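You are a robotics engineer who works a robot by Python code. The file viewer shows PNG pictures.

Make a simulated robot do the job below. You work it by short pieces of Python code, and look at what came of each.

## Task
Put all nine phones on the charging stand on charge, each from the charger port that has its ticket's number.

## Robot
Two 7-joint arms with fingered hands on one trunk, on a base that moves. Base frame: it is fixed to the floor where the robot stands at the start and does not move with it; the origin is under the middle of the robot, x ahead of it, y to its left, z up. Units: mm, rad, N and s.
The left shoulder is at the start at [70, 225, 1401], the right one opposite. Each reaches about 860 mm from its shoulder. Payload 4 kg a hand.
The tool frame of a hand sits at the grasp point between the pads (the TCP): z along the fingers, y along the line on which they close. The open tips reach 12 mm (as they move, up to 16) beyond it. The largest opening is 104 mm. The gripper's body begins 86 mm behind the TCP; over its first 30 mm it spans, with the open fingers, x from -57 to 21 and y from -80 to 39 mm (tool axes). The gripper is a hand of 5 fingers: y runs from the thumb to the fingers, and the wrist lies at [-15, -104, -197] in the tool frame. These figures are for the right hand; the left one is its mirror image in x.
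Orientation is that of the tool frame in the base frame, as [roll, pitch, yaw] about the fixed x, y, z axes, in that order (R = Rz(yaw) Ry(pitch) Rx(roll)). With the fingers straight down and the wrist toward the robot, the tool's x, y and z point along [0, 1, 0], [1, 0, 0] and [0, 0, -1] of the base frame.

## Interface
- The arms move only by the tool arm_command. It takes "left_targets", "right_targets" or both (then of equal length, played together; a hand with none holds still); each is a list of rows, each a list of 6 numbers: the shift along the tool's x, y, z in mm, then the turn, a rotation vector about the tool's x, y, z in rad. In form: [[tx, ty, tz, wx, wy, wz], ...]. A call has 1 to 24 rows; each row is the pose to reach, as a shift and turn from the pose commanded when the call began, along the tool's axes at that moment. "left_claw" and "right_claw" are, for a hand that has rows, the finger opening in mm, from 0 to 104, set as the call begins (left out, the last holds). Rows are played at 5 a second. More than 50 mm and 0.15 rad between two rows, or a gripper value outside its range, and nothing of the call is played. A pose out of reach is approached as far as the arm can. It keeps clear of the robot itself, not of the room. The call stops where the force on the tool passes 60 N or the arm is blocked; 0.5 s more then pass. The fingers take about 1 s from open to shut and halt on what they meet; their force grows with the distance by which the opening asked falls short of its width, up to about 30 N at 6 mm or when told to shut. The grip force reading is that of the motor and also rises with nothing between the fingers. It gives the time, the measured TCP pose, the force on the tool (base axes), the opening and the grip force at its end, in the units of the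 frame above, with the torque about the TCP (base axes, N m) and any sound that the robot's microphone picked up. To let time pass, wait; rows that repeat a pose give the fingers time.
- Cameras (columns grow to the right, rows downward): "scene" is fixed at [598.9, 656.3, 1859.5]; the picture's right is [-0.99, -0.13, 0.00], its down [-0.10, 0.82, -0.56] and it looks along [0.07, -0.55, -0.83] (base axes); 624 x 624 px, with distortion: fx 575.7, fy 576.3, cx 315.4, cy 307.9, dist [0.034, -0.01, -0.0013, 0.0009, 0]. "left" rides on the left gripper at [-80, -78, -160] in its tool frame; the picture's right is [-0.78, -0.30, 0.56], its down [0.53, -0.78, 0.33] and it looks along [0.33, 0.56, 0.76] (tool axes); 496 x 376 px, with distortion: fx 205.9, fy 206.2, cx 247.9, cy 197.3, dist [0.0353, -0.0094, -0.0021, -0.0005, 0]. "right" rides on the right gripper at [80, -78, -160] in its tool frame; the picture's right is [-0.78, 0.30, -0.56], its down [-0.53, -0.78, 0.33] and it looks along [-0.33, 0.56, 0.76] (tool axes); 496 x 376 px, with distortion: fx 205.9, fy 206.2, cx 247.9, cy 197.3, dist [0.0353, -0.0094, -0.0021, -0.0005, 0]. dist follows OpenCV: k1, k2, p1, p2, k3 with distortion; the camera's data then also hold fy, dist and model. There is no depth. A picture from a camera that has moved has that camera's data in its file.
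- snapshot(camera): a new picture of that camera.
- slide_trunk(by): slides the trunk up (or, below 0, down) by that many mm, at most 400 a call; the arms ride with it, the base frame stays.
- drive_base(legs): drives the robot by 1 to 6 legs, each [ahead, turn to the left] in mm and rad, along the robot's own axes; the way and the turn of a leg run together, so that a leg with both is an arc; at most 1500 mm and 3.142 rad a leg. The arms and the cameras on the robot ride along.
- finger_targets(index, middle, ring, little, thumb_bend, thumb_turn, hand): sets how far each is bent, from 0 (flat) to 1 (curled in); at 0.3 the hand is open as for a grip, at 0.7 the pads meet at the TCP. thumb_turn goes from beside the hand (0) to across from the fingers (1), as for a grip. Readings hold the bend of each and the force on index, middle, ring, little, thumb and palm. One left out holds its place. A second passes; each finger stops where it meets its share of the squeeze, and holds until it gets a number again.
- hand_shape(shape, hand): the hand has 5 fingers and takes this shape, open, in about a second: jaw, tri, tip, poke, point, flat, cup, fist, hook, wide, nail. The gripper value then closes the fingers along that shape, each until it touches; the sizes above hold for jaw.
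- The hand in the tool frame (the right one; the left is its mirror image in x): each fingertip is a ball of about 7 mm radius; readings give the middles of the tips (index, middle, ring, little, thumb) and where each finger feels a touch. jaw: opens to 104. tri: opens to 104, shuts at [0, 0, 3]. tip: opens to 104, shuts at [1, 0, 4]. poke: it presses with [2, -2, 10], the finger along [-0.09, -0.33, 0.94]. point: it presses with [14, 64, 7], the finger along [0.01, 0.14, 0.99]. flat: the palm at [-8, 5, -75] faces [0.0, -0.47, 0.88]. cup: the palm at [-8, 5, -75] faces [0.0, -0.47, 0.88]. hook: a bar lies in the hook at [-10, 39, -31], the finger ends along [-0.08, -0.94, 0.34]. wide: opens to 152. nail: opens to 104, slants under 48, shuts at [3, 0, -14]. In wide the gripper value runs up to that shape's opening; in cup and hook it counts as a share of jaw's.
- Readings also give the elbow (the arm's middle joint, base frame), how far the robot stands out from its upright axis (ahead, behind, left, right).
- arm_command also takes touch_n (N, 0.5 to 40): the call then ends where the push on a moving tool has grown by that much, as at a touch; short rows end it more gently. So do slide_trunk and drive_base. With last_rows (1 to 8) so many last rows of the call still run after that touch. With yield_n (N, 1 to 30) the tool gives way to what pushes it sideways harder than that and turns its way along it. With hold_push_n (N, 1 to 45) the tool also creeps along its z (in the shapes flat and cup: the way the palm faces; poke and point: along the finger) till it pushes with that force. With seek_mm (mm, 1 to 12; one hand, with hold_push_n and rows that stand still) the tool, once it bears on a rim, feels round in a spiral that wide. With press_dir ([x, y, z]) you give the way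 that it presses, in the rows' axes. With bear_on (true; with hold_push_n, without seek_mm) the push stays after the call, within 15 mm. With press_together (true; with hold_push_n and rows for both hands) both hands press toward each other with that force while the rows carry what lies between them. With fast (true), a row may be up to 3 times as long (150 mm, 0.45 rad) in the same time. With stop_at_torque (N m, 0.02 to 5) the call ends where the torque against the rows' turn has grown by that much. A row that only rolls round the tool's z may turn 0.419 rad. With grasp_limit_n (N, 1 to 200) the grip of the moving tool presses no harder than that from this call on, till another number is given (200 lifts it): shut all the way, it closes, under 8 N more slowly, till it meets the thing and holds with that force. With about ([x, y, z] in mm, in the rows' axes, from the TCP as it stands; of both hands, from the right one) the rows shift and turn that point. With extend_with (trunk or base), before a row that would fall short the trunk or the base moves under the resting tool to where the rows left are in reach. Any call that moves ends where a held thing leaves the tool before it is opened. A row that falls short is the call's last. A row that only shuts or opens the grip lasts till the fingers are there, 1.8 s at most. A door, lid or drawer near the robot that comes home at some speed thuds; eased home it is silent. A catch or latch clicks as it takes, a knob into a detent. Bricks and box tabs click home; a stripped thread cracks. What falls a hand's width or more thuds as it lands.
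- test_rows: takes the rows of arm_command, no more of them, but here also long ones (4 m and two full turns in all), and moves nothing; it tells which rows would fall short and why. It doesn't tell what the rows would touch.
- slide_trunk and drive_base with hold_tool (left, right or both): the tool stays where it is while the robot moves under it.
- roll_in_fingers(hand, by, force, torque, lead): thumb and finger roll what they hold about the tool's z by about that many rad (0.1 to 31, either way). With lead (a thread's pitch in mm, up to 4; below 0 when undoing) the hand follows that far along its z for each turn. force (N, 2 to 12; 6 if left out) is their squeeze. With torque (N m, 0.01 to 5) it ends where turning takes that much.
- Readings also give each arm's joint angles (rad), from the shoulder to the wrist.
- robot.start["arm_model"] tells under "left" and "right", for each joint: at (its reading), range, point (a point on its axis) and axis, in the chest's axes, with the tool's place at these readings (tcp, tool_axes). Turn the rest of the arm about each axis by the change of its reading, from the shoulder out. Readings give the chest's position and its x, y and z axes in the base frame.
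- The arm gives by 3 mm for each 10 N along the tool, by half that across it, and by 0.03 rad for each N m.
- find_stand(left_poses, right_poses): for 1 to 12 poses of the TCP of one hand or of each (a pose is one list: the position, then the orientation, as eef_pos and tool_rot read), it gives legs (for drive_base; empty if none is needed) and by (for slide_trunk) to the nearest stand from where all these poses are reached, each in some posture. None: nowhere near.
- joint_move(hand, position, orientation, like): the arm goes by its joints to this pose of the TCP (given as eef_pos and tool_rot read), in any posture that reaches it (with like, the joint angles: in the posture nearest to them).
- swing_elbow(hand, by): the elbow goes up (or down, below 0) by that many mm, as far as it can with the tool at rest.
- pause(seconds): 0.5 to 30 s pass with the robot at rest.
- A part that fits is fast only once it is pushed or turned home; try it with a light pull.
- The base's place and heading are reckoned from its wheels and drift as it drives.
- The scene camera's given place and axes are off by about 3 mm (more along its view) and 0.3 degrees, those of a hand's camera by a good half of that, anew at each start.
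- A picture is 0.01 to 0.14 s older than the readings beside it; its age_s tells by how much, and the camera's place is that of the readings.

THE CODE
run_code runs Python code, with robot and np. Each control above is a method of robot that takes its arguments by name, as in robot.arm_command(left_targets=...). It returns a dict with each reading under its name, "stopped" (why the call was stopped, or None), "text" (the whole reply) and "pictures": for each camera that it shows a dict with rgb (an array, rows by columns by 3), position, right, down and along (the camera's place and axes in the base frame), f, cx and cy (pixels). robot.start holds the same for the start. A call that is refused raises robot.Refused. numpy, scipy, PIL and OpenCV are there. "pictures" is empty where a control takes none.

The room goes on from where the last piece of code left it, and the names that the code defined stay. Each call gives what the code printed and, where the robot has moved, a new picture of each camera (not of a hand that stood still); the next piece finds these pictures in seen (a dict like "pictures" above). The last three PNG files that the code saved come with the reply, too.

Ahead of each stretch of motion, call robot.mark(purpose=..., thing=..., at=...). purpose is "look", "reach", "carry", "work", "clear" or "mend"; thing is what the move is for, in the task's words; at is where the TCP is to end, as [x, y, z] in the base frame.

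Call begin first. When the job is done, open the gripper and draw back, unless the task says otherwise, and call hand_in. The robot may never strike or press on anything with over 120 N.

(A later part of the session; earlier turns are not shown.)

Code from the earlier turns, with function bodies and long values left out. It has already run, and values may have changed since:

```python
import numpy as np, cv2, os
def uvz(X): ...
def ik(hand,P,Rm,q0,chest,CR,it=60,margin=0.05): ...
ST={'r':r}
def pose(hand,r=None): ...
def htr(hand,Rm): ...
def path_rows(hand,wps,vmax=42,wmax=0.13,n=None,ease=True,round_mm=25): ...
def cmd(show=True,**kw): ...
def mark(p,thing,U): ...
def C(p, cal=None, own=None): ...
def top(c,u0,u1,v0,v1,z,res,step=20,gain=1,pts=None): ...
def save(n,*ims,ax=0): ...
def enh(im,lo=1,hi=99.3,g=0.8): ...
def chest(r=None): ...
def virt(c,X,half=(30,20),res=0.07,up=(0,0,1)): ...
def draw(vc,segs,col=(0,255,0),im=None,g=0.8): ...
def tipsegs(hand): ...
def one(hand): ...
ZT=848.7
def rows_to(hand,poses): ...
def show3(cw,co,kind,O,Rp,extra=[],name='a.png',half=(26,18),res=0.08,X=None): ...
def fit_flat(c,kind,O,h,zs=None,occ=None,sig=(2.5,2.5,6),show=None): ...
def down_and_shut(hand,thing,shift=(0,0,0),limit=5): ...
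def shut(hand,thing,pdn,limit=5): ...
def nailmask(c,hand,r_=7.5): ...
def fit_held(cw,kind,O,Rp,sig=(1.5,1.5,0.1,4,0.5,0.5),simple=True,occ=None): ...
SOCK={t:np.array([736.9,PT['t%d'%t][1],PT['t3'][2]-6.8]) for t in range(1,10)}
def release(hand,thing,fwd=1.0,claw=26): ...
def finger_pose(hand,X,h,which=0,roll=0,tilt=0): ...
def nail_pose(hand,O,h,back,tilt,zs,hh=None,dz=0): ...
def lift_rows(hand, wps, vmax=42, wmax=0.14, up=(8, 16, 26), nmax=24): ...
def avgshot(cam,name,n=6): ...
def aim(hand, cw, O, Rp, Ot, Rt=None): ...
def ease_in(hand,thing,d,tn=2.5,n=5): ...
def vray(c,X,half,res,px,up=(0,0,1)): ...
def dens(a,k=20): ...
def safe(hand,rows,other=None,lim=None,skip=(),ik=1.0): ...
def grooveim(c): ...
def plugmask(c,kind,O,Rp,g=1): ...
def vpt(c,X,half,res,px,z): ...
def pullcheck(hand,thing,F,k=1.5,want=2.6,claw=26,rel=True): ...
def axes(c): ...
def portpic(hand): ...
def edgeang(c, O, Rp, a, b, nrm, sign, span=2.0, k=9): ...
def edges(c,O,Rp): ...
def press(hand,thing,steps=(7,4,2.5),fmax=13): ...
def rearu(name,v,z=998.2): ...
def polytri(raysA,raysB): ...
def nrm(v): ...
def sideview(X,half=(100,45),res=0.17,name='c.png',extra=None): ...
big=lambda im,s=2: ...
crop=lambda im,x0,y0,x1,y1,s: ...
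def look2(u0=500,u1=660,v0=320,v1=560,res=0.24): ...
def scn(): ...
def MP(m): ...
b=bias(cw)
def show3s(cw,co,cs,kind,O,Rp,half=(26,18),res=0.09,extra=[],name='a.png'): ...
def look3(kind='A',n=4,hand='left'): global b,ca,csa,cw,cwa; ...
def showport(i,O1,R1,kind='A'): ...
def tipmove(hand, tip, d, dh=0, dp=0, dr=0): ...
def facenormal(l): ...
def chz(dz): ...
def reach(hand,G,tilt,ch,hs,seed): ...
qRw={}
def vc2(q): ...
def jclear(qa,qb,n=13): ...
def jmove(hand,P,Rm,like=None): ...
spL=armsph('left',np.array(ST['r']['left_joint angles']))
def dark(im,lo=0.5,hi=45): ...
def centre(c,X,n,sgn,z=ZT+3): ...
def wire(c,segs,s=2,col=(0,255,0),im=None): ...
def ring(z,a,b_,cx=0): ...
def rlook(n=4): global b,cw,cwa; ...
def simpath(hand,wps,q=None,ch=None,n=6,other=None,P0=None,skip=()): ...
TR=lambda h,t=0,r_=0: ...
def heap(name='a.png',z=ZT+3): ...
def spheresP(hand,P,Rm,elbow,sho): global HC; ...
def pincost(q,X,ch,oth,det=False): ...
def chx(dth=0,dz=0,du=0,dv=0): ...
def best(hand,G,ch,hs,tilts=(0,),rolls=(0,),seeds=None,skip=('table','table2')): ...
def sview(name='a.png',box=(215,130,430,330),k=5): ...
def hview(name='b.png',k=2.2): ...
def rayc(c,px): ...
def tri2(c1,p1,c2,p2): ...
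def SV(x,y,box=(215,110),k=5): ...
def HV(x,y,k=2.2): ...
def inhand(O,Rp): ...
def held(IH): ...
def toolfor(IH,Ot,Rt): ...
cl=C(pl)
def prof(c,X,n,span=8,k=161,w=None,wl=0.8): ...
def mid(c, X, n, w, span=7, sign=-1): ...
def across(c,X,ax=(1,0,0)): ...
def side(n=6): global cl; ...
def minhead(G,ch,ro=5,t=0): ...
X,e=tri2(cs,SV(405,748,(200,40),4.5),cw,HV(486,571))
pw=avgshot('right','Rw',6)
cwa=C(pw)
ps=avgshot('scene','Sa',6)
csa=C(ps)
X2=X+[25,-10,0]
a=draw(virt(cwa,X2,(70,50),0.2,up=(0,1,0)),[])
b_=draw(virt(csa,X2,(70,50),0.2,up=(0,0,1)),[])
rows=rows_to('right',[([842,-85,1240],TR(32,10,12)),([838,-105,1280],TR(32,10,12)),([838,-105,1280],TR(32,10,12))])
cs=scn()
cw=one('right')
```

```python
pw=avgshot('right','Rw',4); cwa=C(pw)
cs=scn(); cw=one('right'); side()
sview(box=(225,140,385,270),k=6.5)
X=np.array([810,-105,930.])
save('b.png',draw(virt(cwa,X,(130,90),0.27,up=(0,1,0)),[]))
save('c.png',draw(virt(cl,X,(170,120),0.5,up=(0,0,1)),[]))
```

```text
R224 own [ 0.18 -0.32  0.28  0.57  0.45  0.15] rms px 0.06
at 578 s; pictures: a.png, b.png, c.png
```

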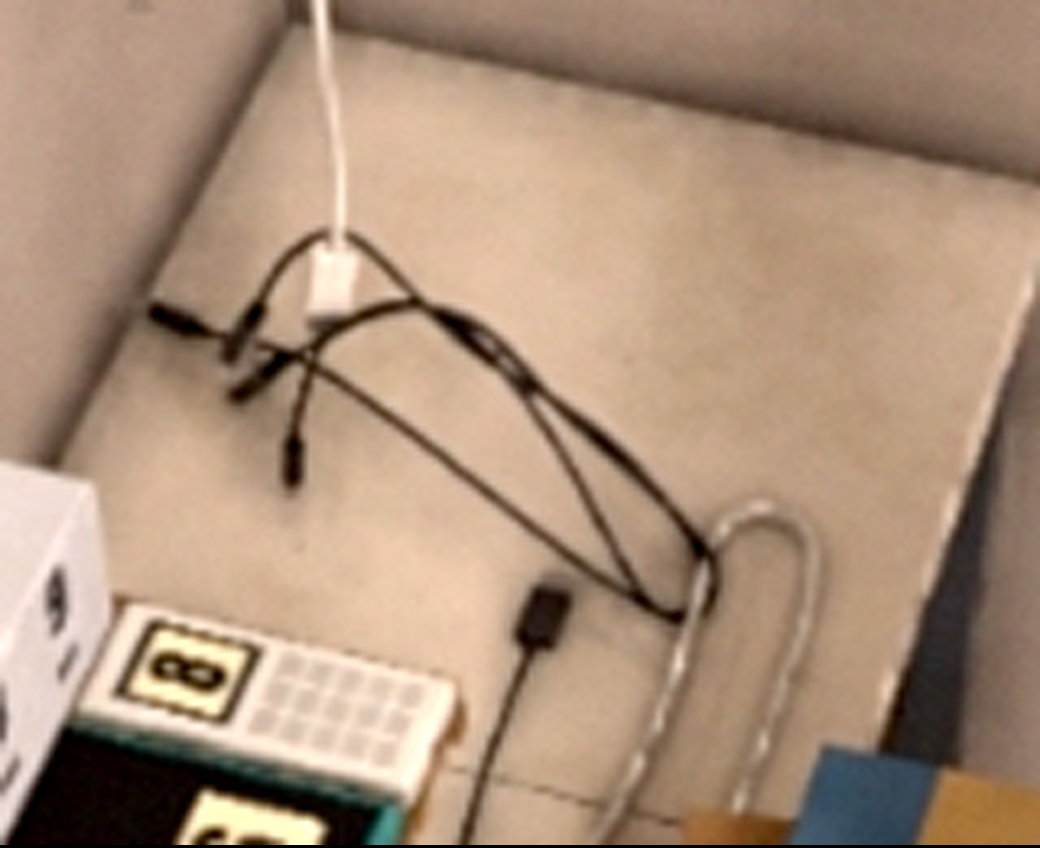

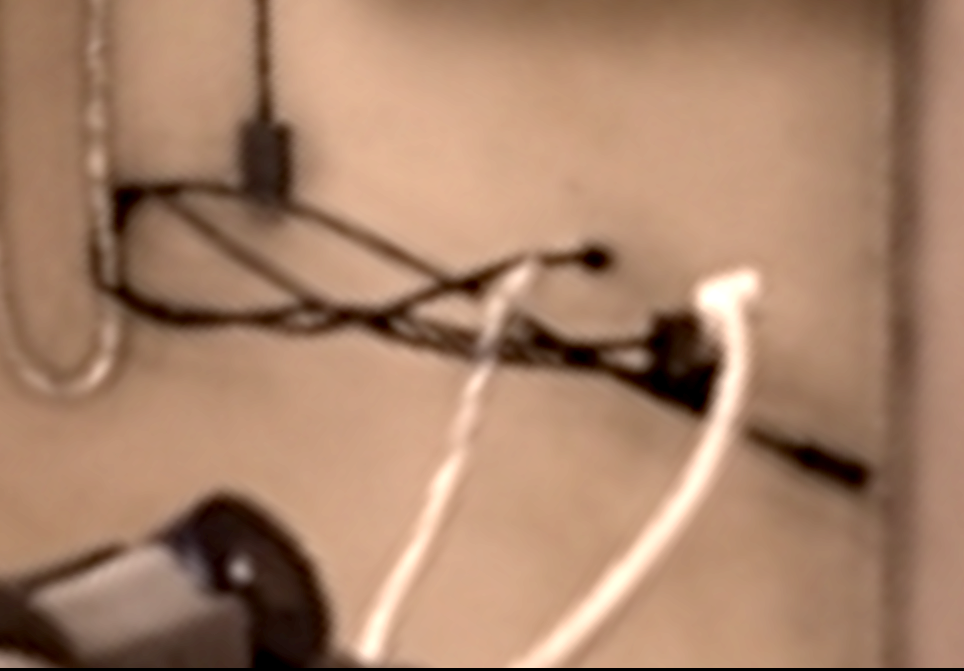

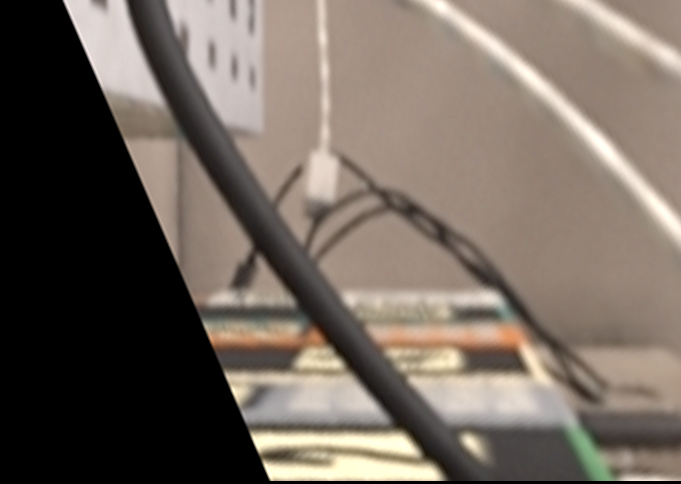

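```python
rows=path_rows('right',[([828,-98,1235],TR(32,10,12)),([822,-70,1205],TR(32,10,12)),([818,-25,1200],TR(32,10,12))],vmax=22)
r=cmd(right_targets=safe('right',rows,spL))
cs=scn(); cw=one('right'); sview(box=(200,40,415,270),k=4.5); hview()
```

```text
right 8 rows; q [ 1.18  1.22 -1.07  1.81  1.02 -1.63  1.72] {'ikerr': (-0.2, 0)}
t 580.2 stopped None
  right P [ 817.9  -25.5 1199.3] h/t/r [31.8 10.  12.1] F [-0.1 -0.   0.1] w 0.0 g 13.9 tips [5.1, 4.1, -12.2] [3.4, -6.9, -14.0] ff [0.0, 0.0, 0.0, 0.0, 0.1, 0.0] elb [ 493. -179. 1363.] q [ 1.25  1.23 -1.14  1.81  1.04 -1.62  1.73]
  >> right joints allow a turn about the tool's z of: [1.745, -4.014]
R226 own [-0.27  0.21 -0.18 -0.36 -0.37  0.12] rms px 0.05
at 581 s; pictures: scene, right, a.png, b.png
```

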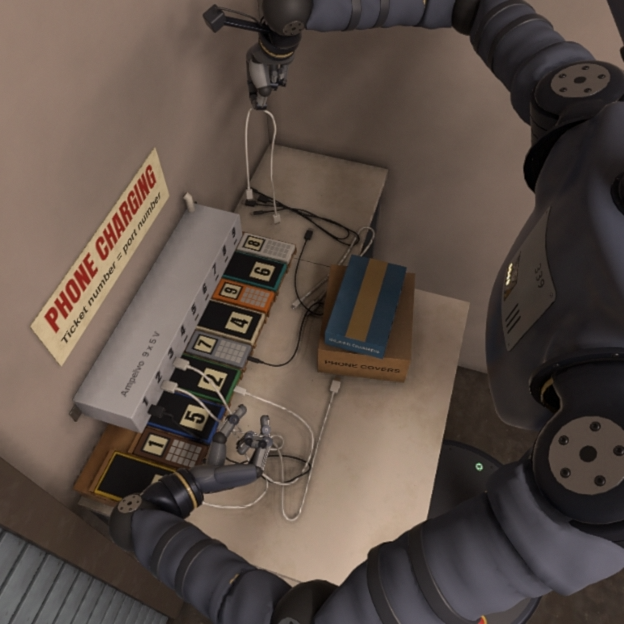

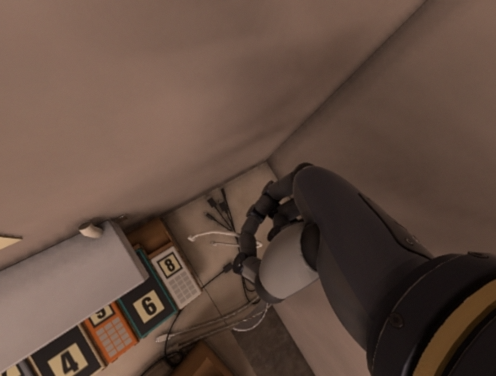

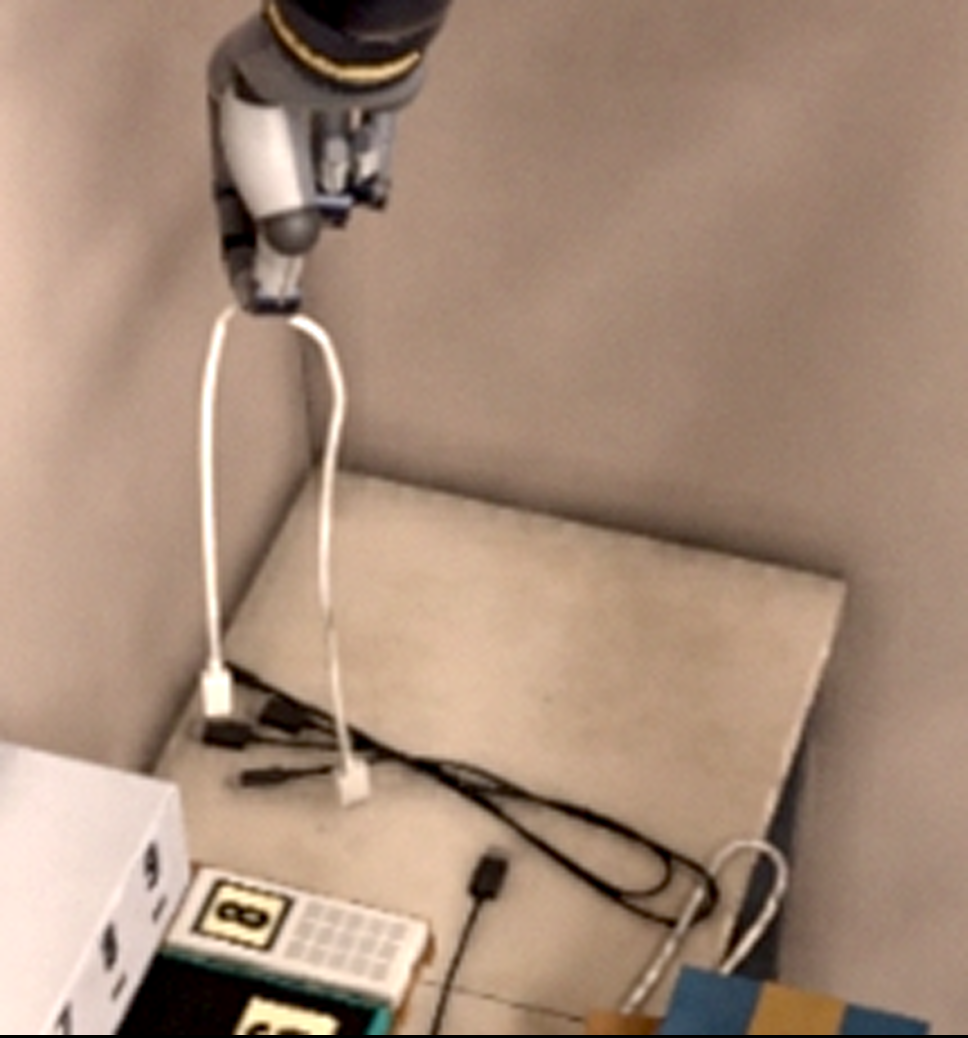

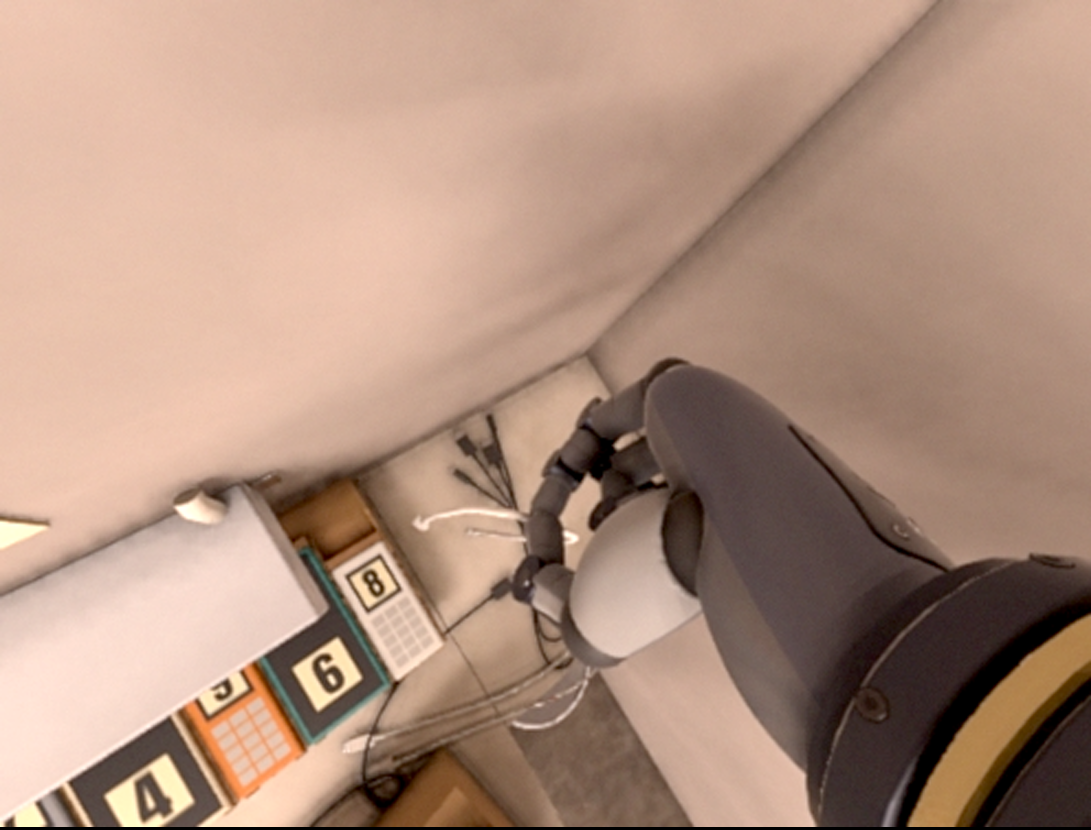

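```python
print('A',tri2(cs,SV(352,783,(200,40),4.5),cw,HV(472,534)))
print('C',tri2(cs,SV(216,690,(200,40),4.5),cw,HV(420,524)))
mark('carry','white cable',[690,10,865])
rows=path_rows('right',[([760,-140,1210],TR(20,6,11)),([690,-250,1195],TR(8,3,8))],vmax=26); rows+=[rows[-1]]*3
r=cmd(right_targets=safe('right',rows,spL))
```

```text
A (array([807.3, -56.9, 902.3]), np.float64(4.8))
C (array([ 846.2,   -5.6, 1004.1]), np.float64(1.3))
right 15 rows; q [ 1.16  1.73 -1.2   1.8   1.11 -1.53  1.69] {'wallR': (24.4, 11), 'ikerr': (-0.1, 0)}
t 584.5 stopped None
  right P [ 690.4 -249.3 1195.4] h/t/r [8.4 2.9 7.9] F [0.8 0.5 0.2] w 0.0 g 13.6 tips [5.1, 4.1, -12.2] [2.1, -6.8, -13.8] ff [0.0, 0.1, 0.1, 0.0, 0.0, 0.0] elb [ 345. -223. 1419.] q [ 1.11  1.73 -1.16  1.79  1.12 -1.51  1.68]
  >> right joints allow a turn about the tool's z of: [0.698, -3.316]
at 585 s; pictures: scene, right
```

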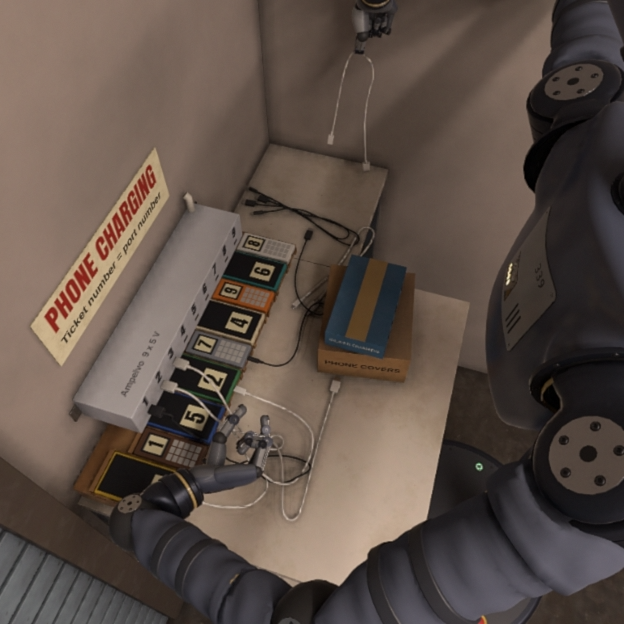

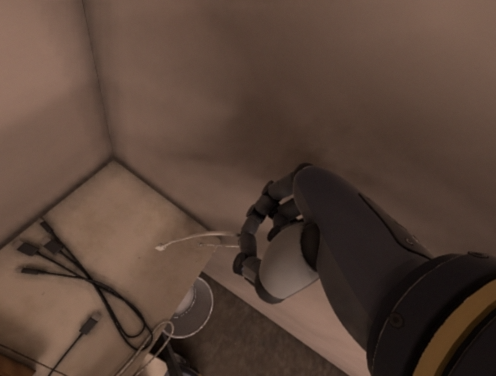

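```python
cs=scn(); cw=one('right'); sview(box=(260,20,430,270),k=4.2); hview()
```

```text
at 587 s; pictures: a.png, b.png
```

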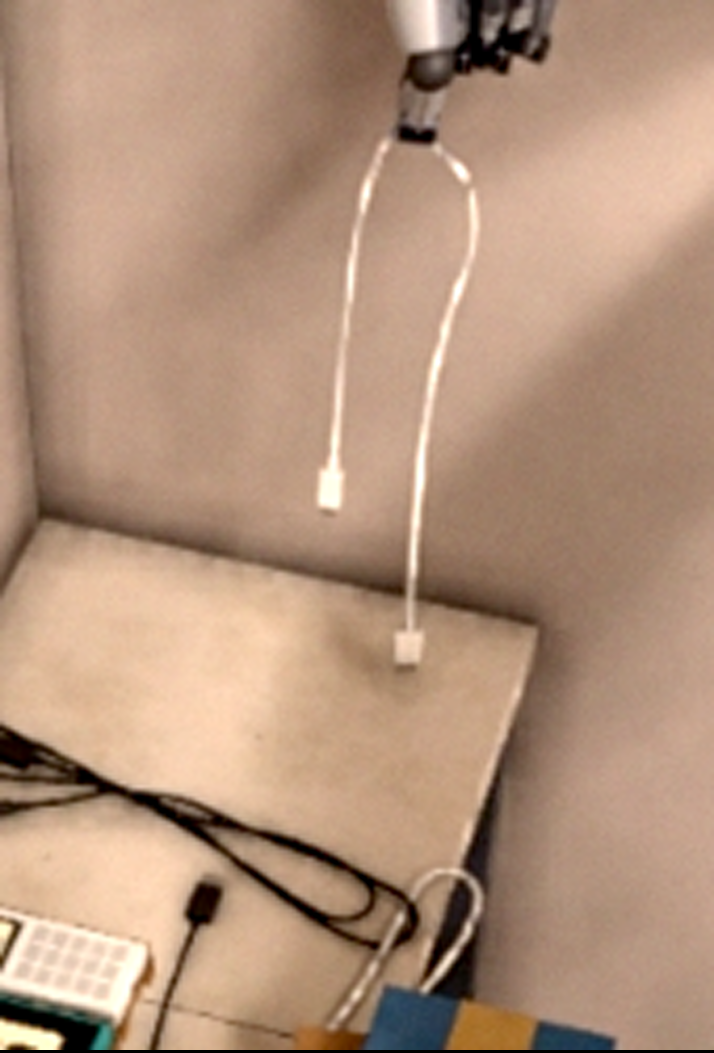

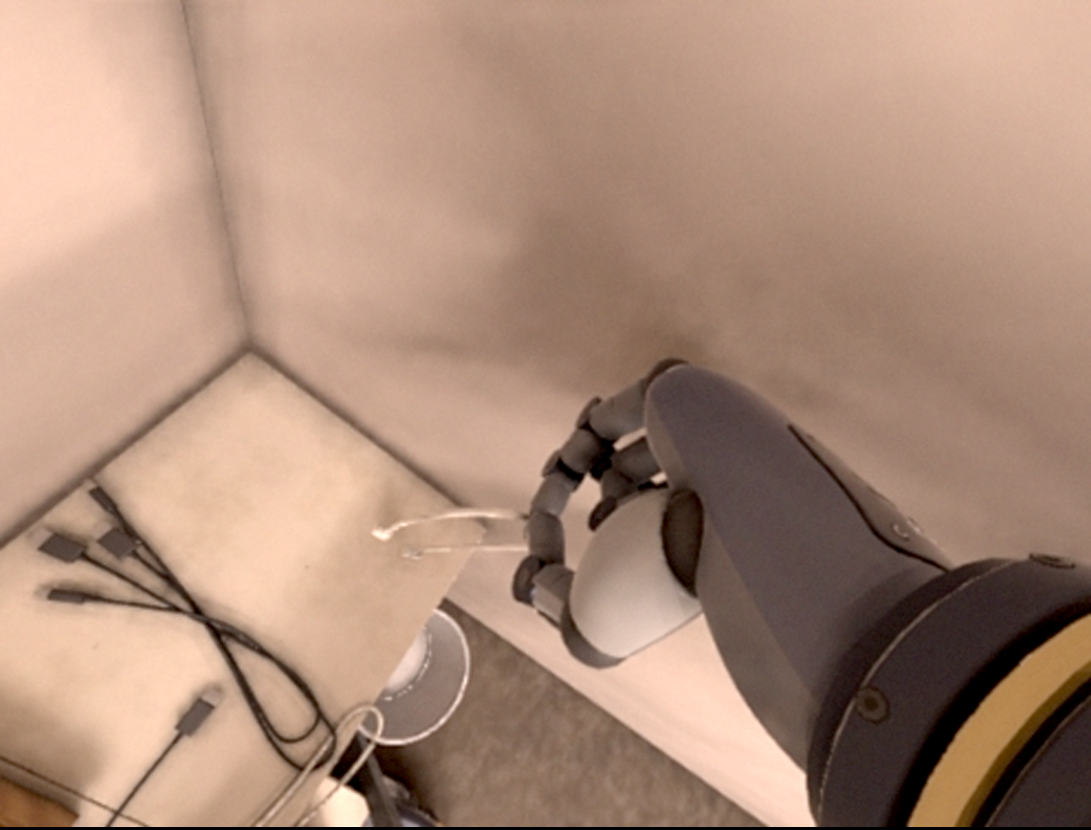

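```python
R_=TR(5,2,8)
w=[([687,-250,1175],R_),([686,-243,1160],R_),([685,-225,1138],R_),([684,-208,1105],R_),([683,-200,1075],R_),([683,-196,1060],R_),([683,-170,1048],R_),([683,-130,1028],R_),([684,-68,985],TR(0,2,6)),([686,-25,930],TR(-5,1,4)),([688,-5,885],TR(-8,0,2))]
rows=path_rows('right',w,vmax=24); print(len(rows))
r=cmd(right_targets=safe('right',rows,spL))
cs=scn(); cw=one('right'); sview(box=(215,130,430,330)); hview()
```

```text
19
right 19 rows; q [ 0.79  0.9  -1.49  1.61  0.76 -1.63  2.73] {'table': (43.0, 18), 'table2': (40.6, 18), 'stand': (24.1, 18), 'charger': (28.5, 18), 'wallR': (24.5, 0), 'blue': (42.5, 18), 'brown': (40.5, 18), 'ikerr': (-0.3, 0)}
t 591.3 stopped None
  right P [690.   -4.9 885.1] h/t/r [-7.9  0.4  2.1] F [-0.5  0.5 -0.1] w 0.0 g 14.2 tips [5.1, 4.1, -12.2] [2.1, -6.8, -13.8] ff [0.2, 0.0, 0.0, 0.0, 0.0, 0.1] elb [ 521. -111. 1244.] q [ 0.79  0.89 -1.49  1.6   0.76 -1.62  2.73]
  >> right joints allow a turn about the tool's z of: [0.873, -6.283]
R230 own [-0.06 -0.31 -1.07  0.26 -0.46  0.3 ] rms px 2.30
at 592 s; pictures: scene, right, a.png, b.png
```

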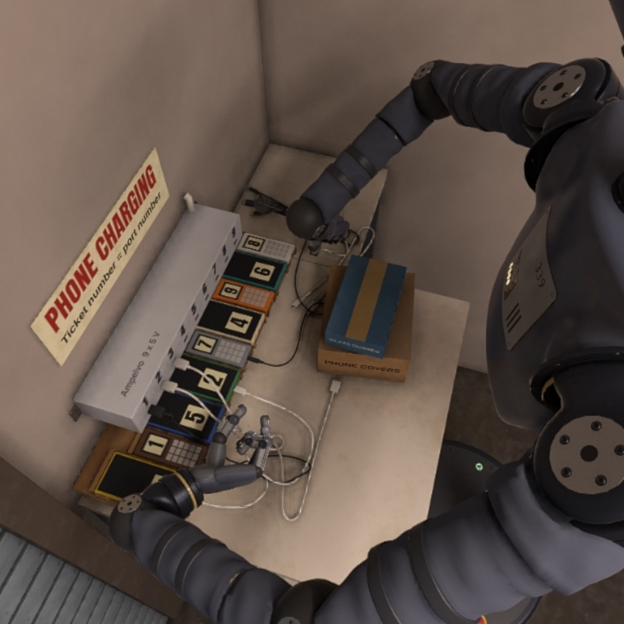

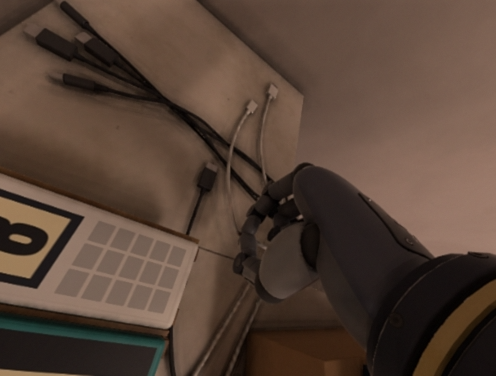

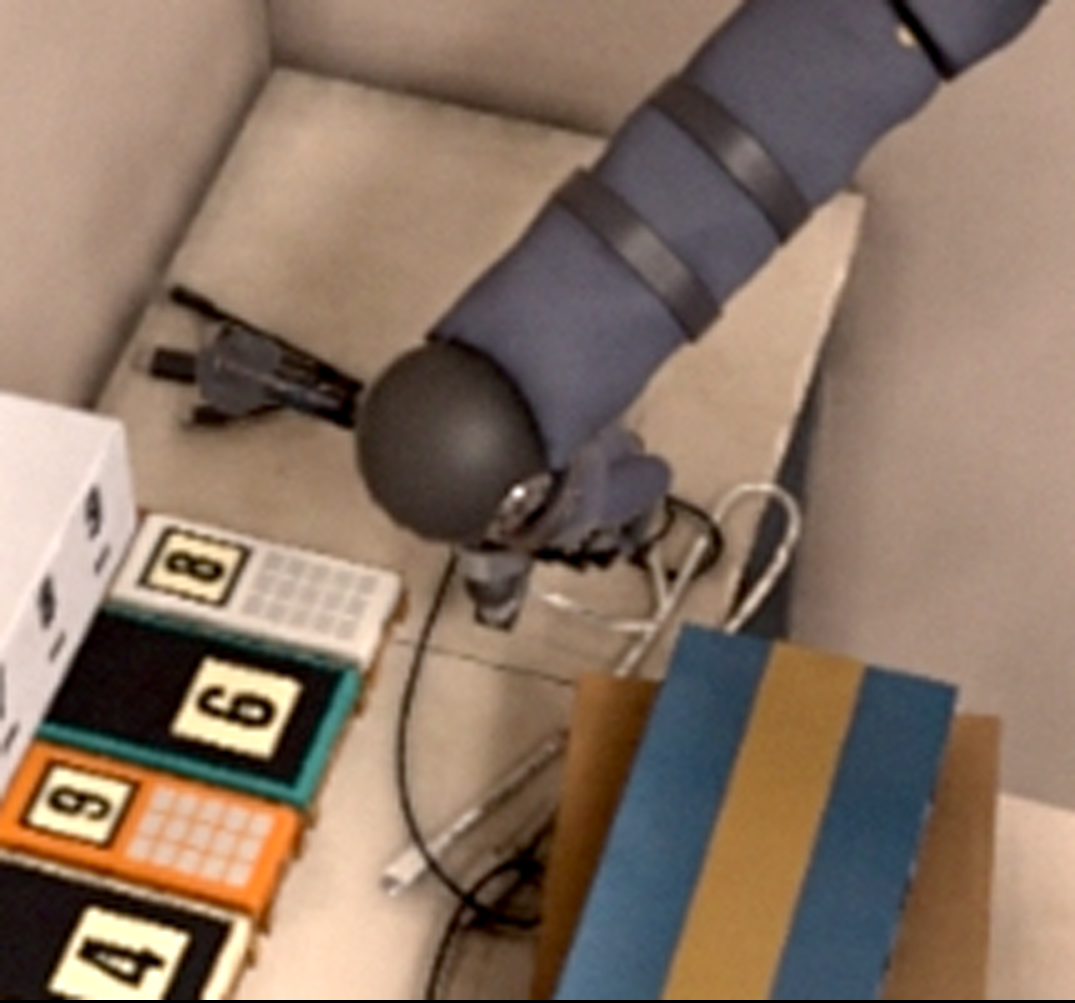

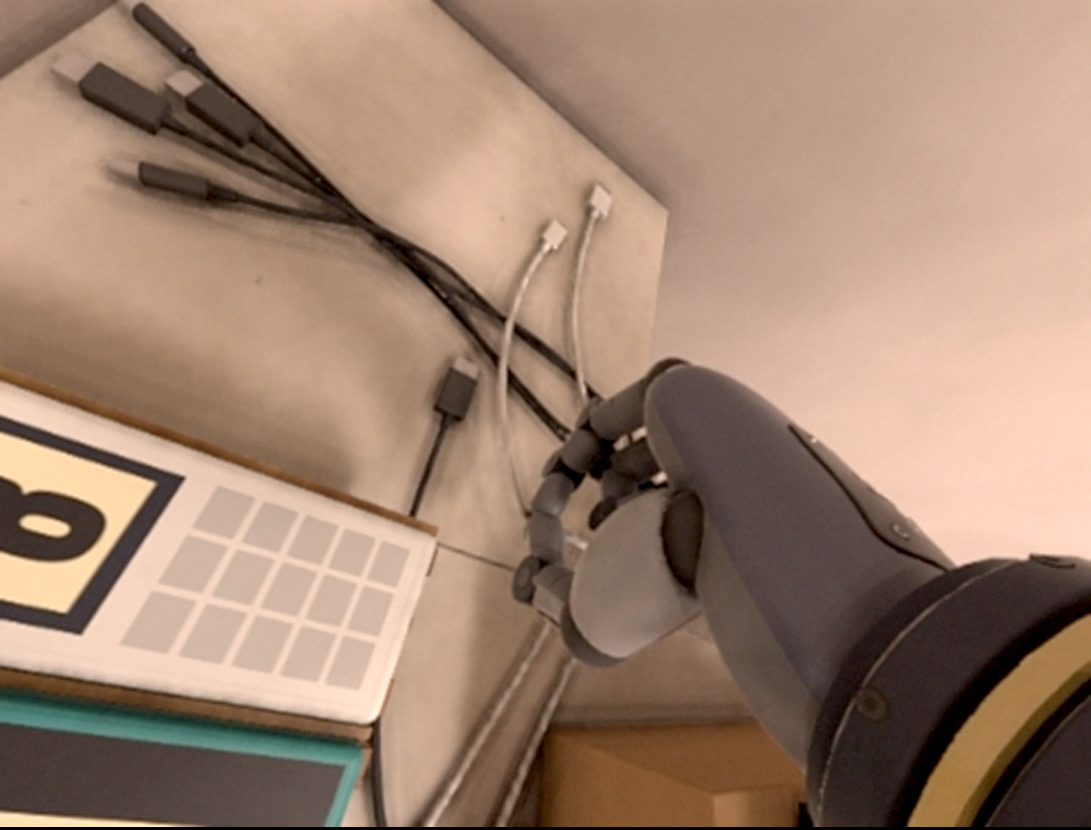

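```python
pw=avgshot('right','Rw',3); cwa=C(pw)
save('a.png',enh(top(cwa,610,790,-280,-40,ZT+4,0.24,step=10),g=0.9))
```

```text
at 592 s; pictures: a.png
```

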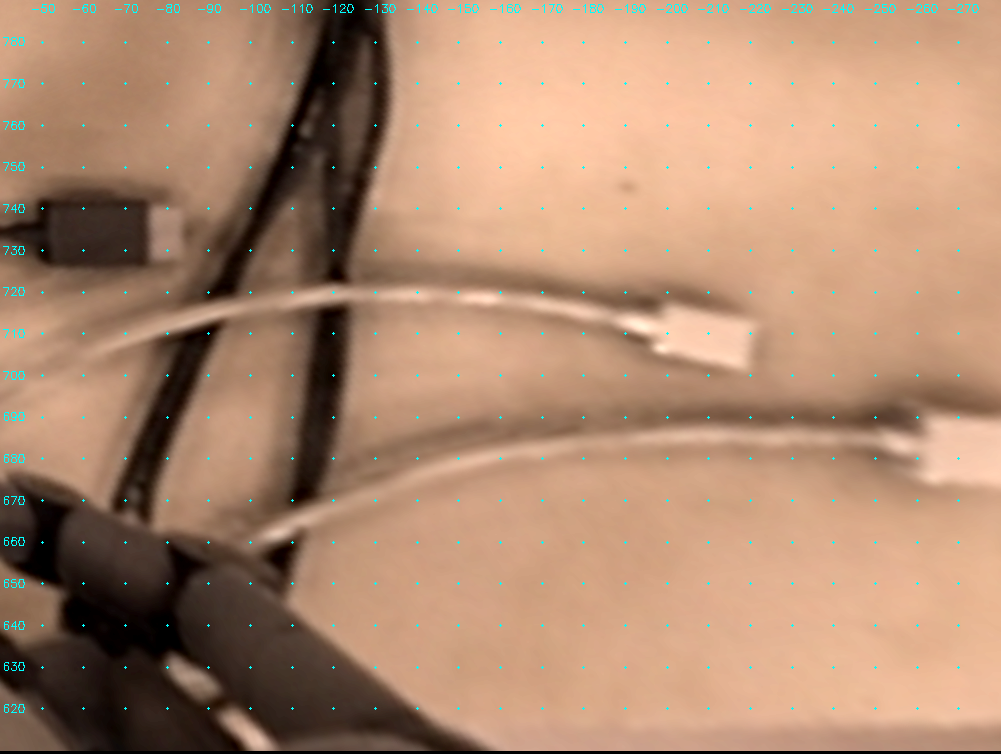

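```python
rows=path_rows('right',[([684,10,880],TR(-12,0,4)),([684,24,864],TR(-15,0,4))],vmax=14)
r=cmd(right_targets=safe('right',rows,spL,lim=dict(brown=3)),show=False)
mark('clear','white cable',[690,10,930])
P,Rm=pose('right')
rows=rows_to('right',[(P+[0,0,-4],Rm),(P+[0,0,-4],Rm),(P+[1,0,8],Rm),(P+[2,-2,35],Rm),(P+[4,-12,62],Rm)])
r=cmd(right_targets=safe('right',rows,spL,lim=dict(brown=2)),right_claw=28.)
rlook(3); hview()
save('a.png',enh(top(cwa,610,790,-280,-40,ZT+4,0.24,step=10),g=0.9))
```

```text
right 5 rows; q [ 0.75  0.81 -1.46  1.53  0.81 -1.63  2.84] {'table': (19.5, 4), 'table2': (19.3, 4), 'stand': (19.3, 4), 'charger': (19.7, 4), 'blue': (33.9, 4), 'brown': (18.5, 4), 'ikerr': (-0.2, 2)}
right 5 rows; q [ 0.84  0.92 -1.44  1.69  0.88 -1.73  2.83] {'table': (15.2, 1), 'table2': (14.8, 0), 'stand': (18.0, 2), 'charger': (18.4, 0), 'blue': (35.2, 1), 'brown': (15.8, 1), 'ikerr': (-0.2, 2)}
t 594.3 stopped None
  right P [687.2  13.  926.3] h/t/r [-15.3  -0.2   4.1] F [-0.1 -0.7  1.4] w 27.8 g 0.0 tips [1.7, 21.0, -14.3] [1.9, -21.8, -15.5] ff [0.1, 0.1, 0.0, 0.1, 0.0, 0.0] elb [ 523. -121. 1257.] q [ 0.84  0.92 -1.44  1.69  0.88 -1.73  2.83]
  >> right joints allow a turn about the tool's z of: [0.349, -6.283]
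R231 own [ 0.56 -2.13 -0.91  0.64 -0.42  0.03] rms px 1.60
bias [-0.1  1.6 -2. ]
at 594 s; pictures: scene, right, b.png, a.png
```

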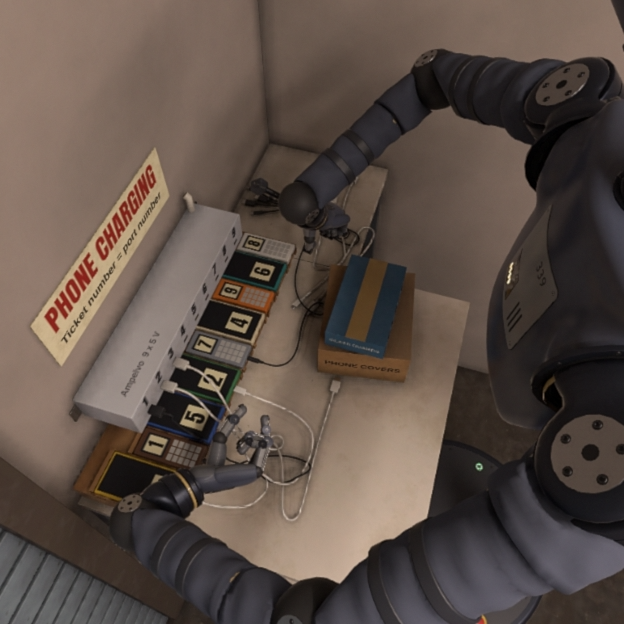

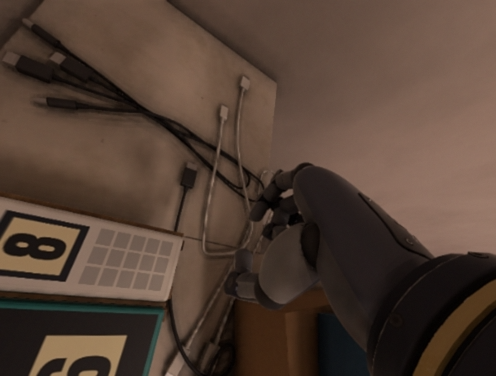

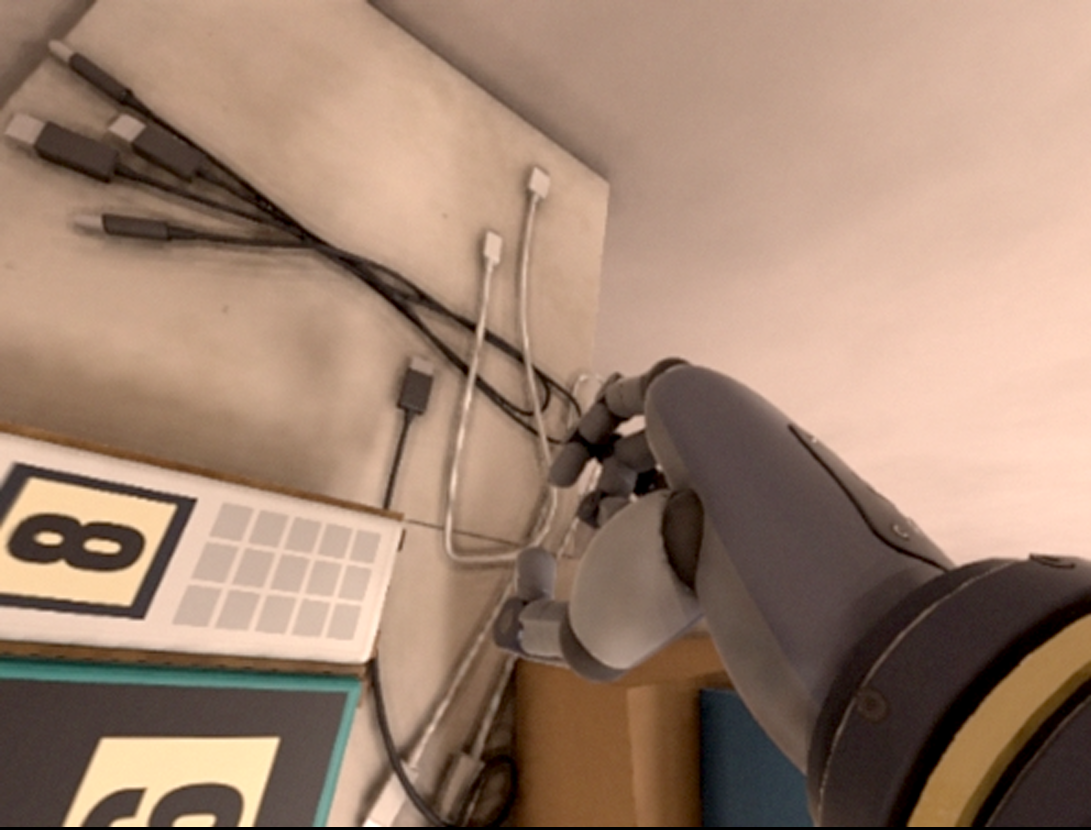

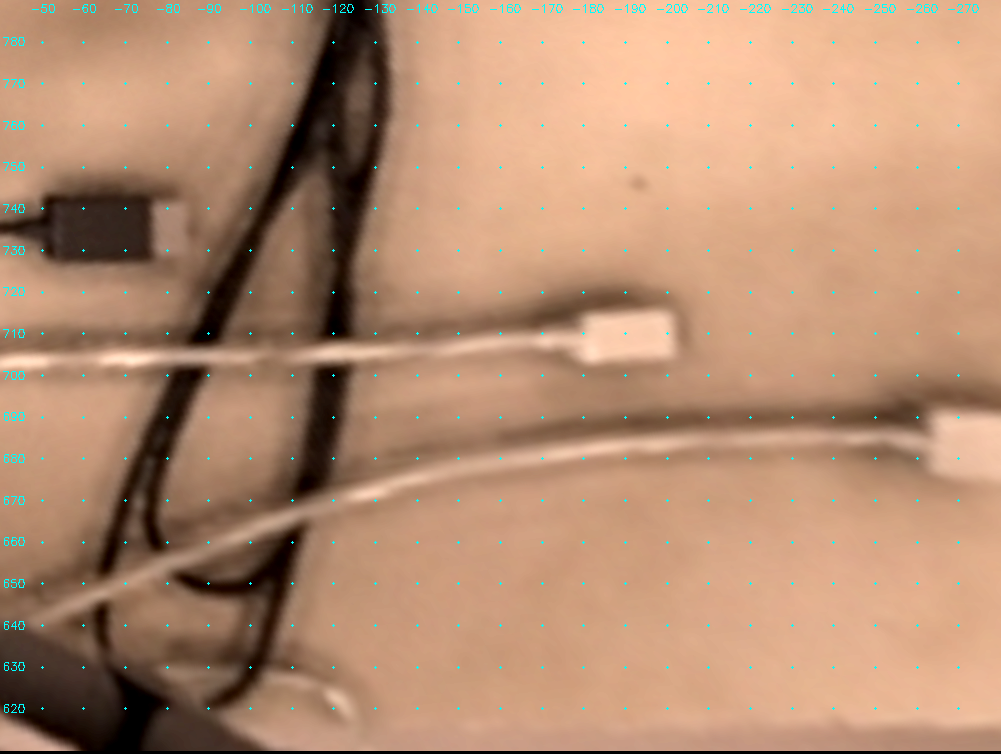

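```python
O=np.array([709.3,-199.5,852.]); 
G,Rg=nail_pose('right',O,-87,14.5,1,ZT,hh=-83); Rg=TR(-83,1,1.5)
mark('reach','USB-C plug for phone 4',G)
q=simpath('right',[([695,-80,925],TR(-45,0,4)),(G+[0,10,45],TR(-78,1,3)),(G+[0,2,22],Rg),(G,Rg)],other=spL)
rows=path_rows('right',[([695,-80,925],TR(-45,0,4)),(G+[0,10,45],TR(-78,1,3)),(G+[0,2,22],Rg)])
r=cmd(right_targets=safe('right',rows,spL),right_claw=21.5)
rlook(4)
O,Rp=fit_flat(cwa,'C',O,-87,occ=nailmask(cwa,'right'))
show3(cwa,None,'C',O,Rp,extra=tipsegs('right'),half=(32,24),res=0.1)
```

```text
[695. -80. 925.] [-45.   0.   4.] [ 0.81  1.01 -1.32  1.43  1.11 -1.69  2.96] err 0.0 dq 0.05 {'stand': 31}
[ 707. -174.  888.] [-78.   1.   3.] [ 0.81  0.87 -1.23  0.76  1.28 -1.63  2.95] err 0.2 dq 0.15 {}
[ 707. -182.  865.] [-83.   1.   1.] [ 0.84  0.72 -1.23  0.41  1.28 -1.6   2.84] err 0.3 dq 0.08 {'table2': 20}
[ 707. -184.  843.] [-83.   1.   1.] [ 0.86  0.57 -1.24  0.13  1.27 -1.52  2.7 ] err 5.1 dq 0.10 {'table2': 0}
right 11 rows; q [ 0.84  0.71 -1.23  0.41  1.28 -1.6   2.84] {'table2': (20.6, 10), 'stand': (32.5, 1), 'ikerr': (-0.2, 10)}
t 597.0 stopped None
  right P [ 706.9 -183.6  864.9] h/t/r [-83.1   1.1   1.7] F [-0.4  0.8 -1. ] w 21.1 g 0.1 tips [2.6, 17.9, -12.8] [2.2, -19.4, -14.8] ff [0.1, 0.0, 0.0, 0.0, 0.1, 0.1] elb [ 555.  -69. 1229.] q [ 0.83  0.71 -1.21  0.41  1.27 -1.6   2.84]
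  >> right joints allow a turn about the tool's z of: [0.0, -2.967]
bias [ 0.  -0.2 -0.2]
 fit [ 710.18 -195.74  851.85  -83.99   -0.      0.  ] sd [0.13 0.16 0.02 0.6  0.05 0.05] rms 3.2
at 597 s; pictures: scene, right, a.png
```

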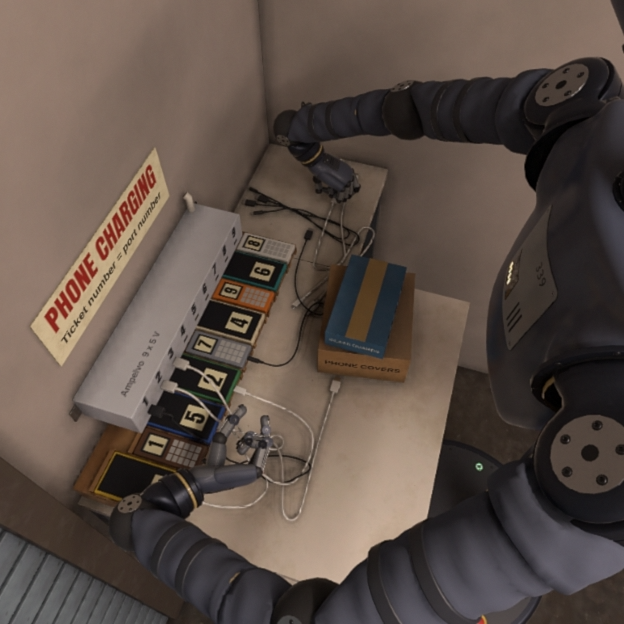

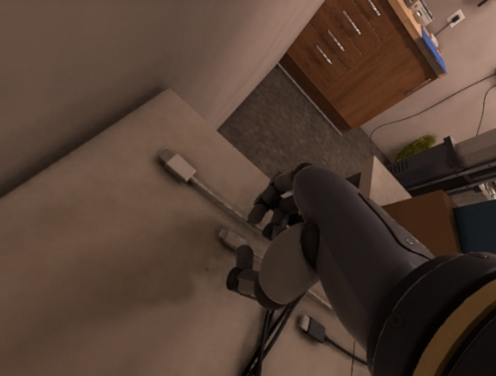

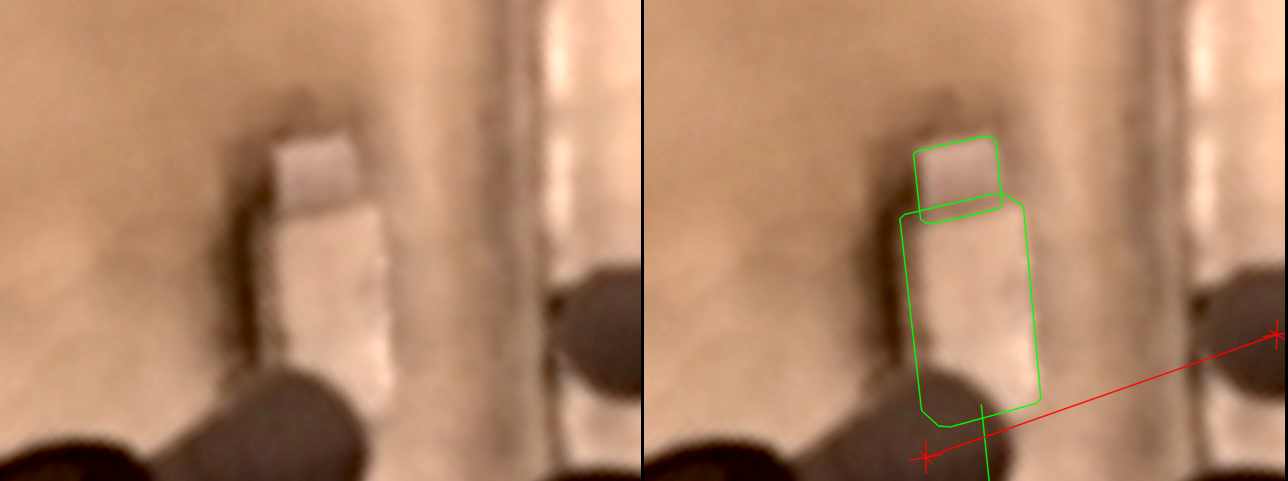

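```python
q0=np.array(ST['r']['right_joint angles'])
for hh,t,ro in [(-83,1,1.5),(-80,1,4),(-77,1,4),(-80,3,4),(-77,3,3),(-74,2,3)]:
    Rg=TR(hh,t,ro); Gp=O-Rp[:,0]*14.3; Gp[2]=ZT+1.3+0.4; G=Gp-Rg@np.array([1.0,-1.3,-7.2])
    q,e=ik('right',G-[0,0,2],Rg,q0,*chest(),margin=0.0,it=200); print(hh,t,ro,G.round(1),q.round(2),round(e,1))
S=np.array(SOCK[4]); print(S)
for ro in (0,4):
    q,e=ik('right',S+[-20,0,-9],TR(0,2,ro),qRw[4],*chest(),margin=0.0); print(q.round(2),e)
```

```text
-83 1 1.5 [ 707.5 -180.8  843.2] [ 0.86  0.57 -1.22  0.13  1.25 -1.52  2.71] 5.0
-80 1 4 [ 707.7 -180.8  843.1] [ 0.8   0.69 -1.21  0.38  1.26 -1.51  2.79] 0.3
-77 1 4 [ 707.7 -180.8  843.1] [ 0.79  0.71 -1.22  0.44  1.25 -1.5   2.79] 0.1
-80 3 4 [ 707.8 -181.   843.1] [ 0.79  0.7  -1.22  0.44  1.25 -1.5   2.85] 0.0
-77 3 3 [ 707.6 -181.1  843.1] [ 0.8   0.7  -1.24  0.44  1.23 -1.51  2.82] 0.0
-74 2 3 [ 707.6 -181.1  843.1] [ 0.79  0.71 -1.24  0.48  1.22 -1.5   2.79] 0.0
[736.9  240.75 906.46]
[ 0.79  0.26 -1.37  1.31  0.57 -1.94  2.75] 0.07082671017803707
[ 0.77  0.3  -1.35  1.36  0.59 -1.9   2.74] 0.007262677789138608
at 597 s; pictures: none, as the robot has not moved
```

```python
Rg=TR(-80,2,3); Gp=O-Rp[:,0]*14.3; Gp[2]=ZT+1.3+0.4; G=Gp-Rg@np.array([1.0,-1.3,-7.2])+[b[0],b[1],0]
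mark('reach','USB-C plug for phone 4',G)
rows=path_rows('right',[(G+[0,0,12],Rg),(G+[0,0,3],Rg)],n=3)
r=cmd(right_targets=safe('right',rows,spL),show=False)
P,Rm=pose('right'); print(P)
pdn=down_and_shut('right','USB-C plug',shift=(0,0,-1.5))
print(uvz(ST['r']['right_wrist_torque']).round(3))
P,Rm=pose('right')
if P[2]<844.8:
    shut('right','USB-C plug',pdn)
rlook(4); O2,Rp2=fit_flat(cwa,'C',O,-82,occ=nailmask(cwa,'right')); P,Rm=pose('right'); print('grip behind front',(O2-(P-b+Rm@np.array([1,-1.3,-7.2])))@Rp2,htr('right',Rm))
show3(cwa,None,'C',O2,Rp2,extra=tipsegs('right'),half=(30,22),res=0.1)
```

```text
right 3 rows; q [ 0.81  0.69 -1.22  0.4   1.25 -1.53  2.82] {'table2': (1.5, 2), 'ikerr': (-0.3, 1)}
[ 709.39 -180.79  846.9 ]
 down [ 709.8 -181.4  843.1] Fz [-0.12, -0.18, 2.5] ff [0.0, 0.1, 0.0, 0.1, 0.0, 0.0] touch None z None
[-0.01  0.11 -0.02]
 shut [ 709.7 -181.7  843. ] w 7.6 ff [5.4, 0.0, 0.0, 0.0, 5.6, 0.0] tips [3.5, 10.8, -13.7] [2.9, -12.9, -15.3] touch {0: [1.9, 4.5, -10.0], 4: [0.7, -7.5, -10.4]}
bias [ 1.1 -0.2 -0.4]
 fit [ 711.47 -197.62  851.85  -93.15    0.02    0.01] sd [0.09 0.15 0.02 0.6  0.05 0.05] rms 3.6
grip behind front [15.44  2.72  1.19] [-80.15   2.18   2.67]
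at 601 s; pictures: scene, right, a.png
```

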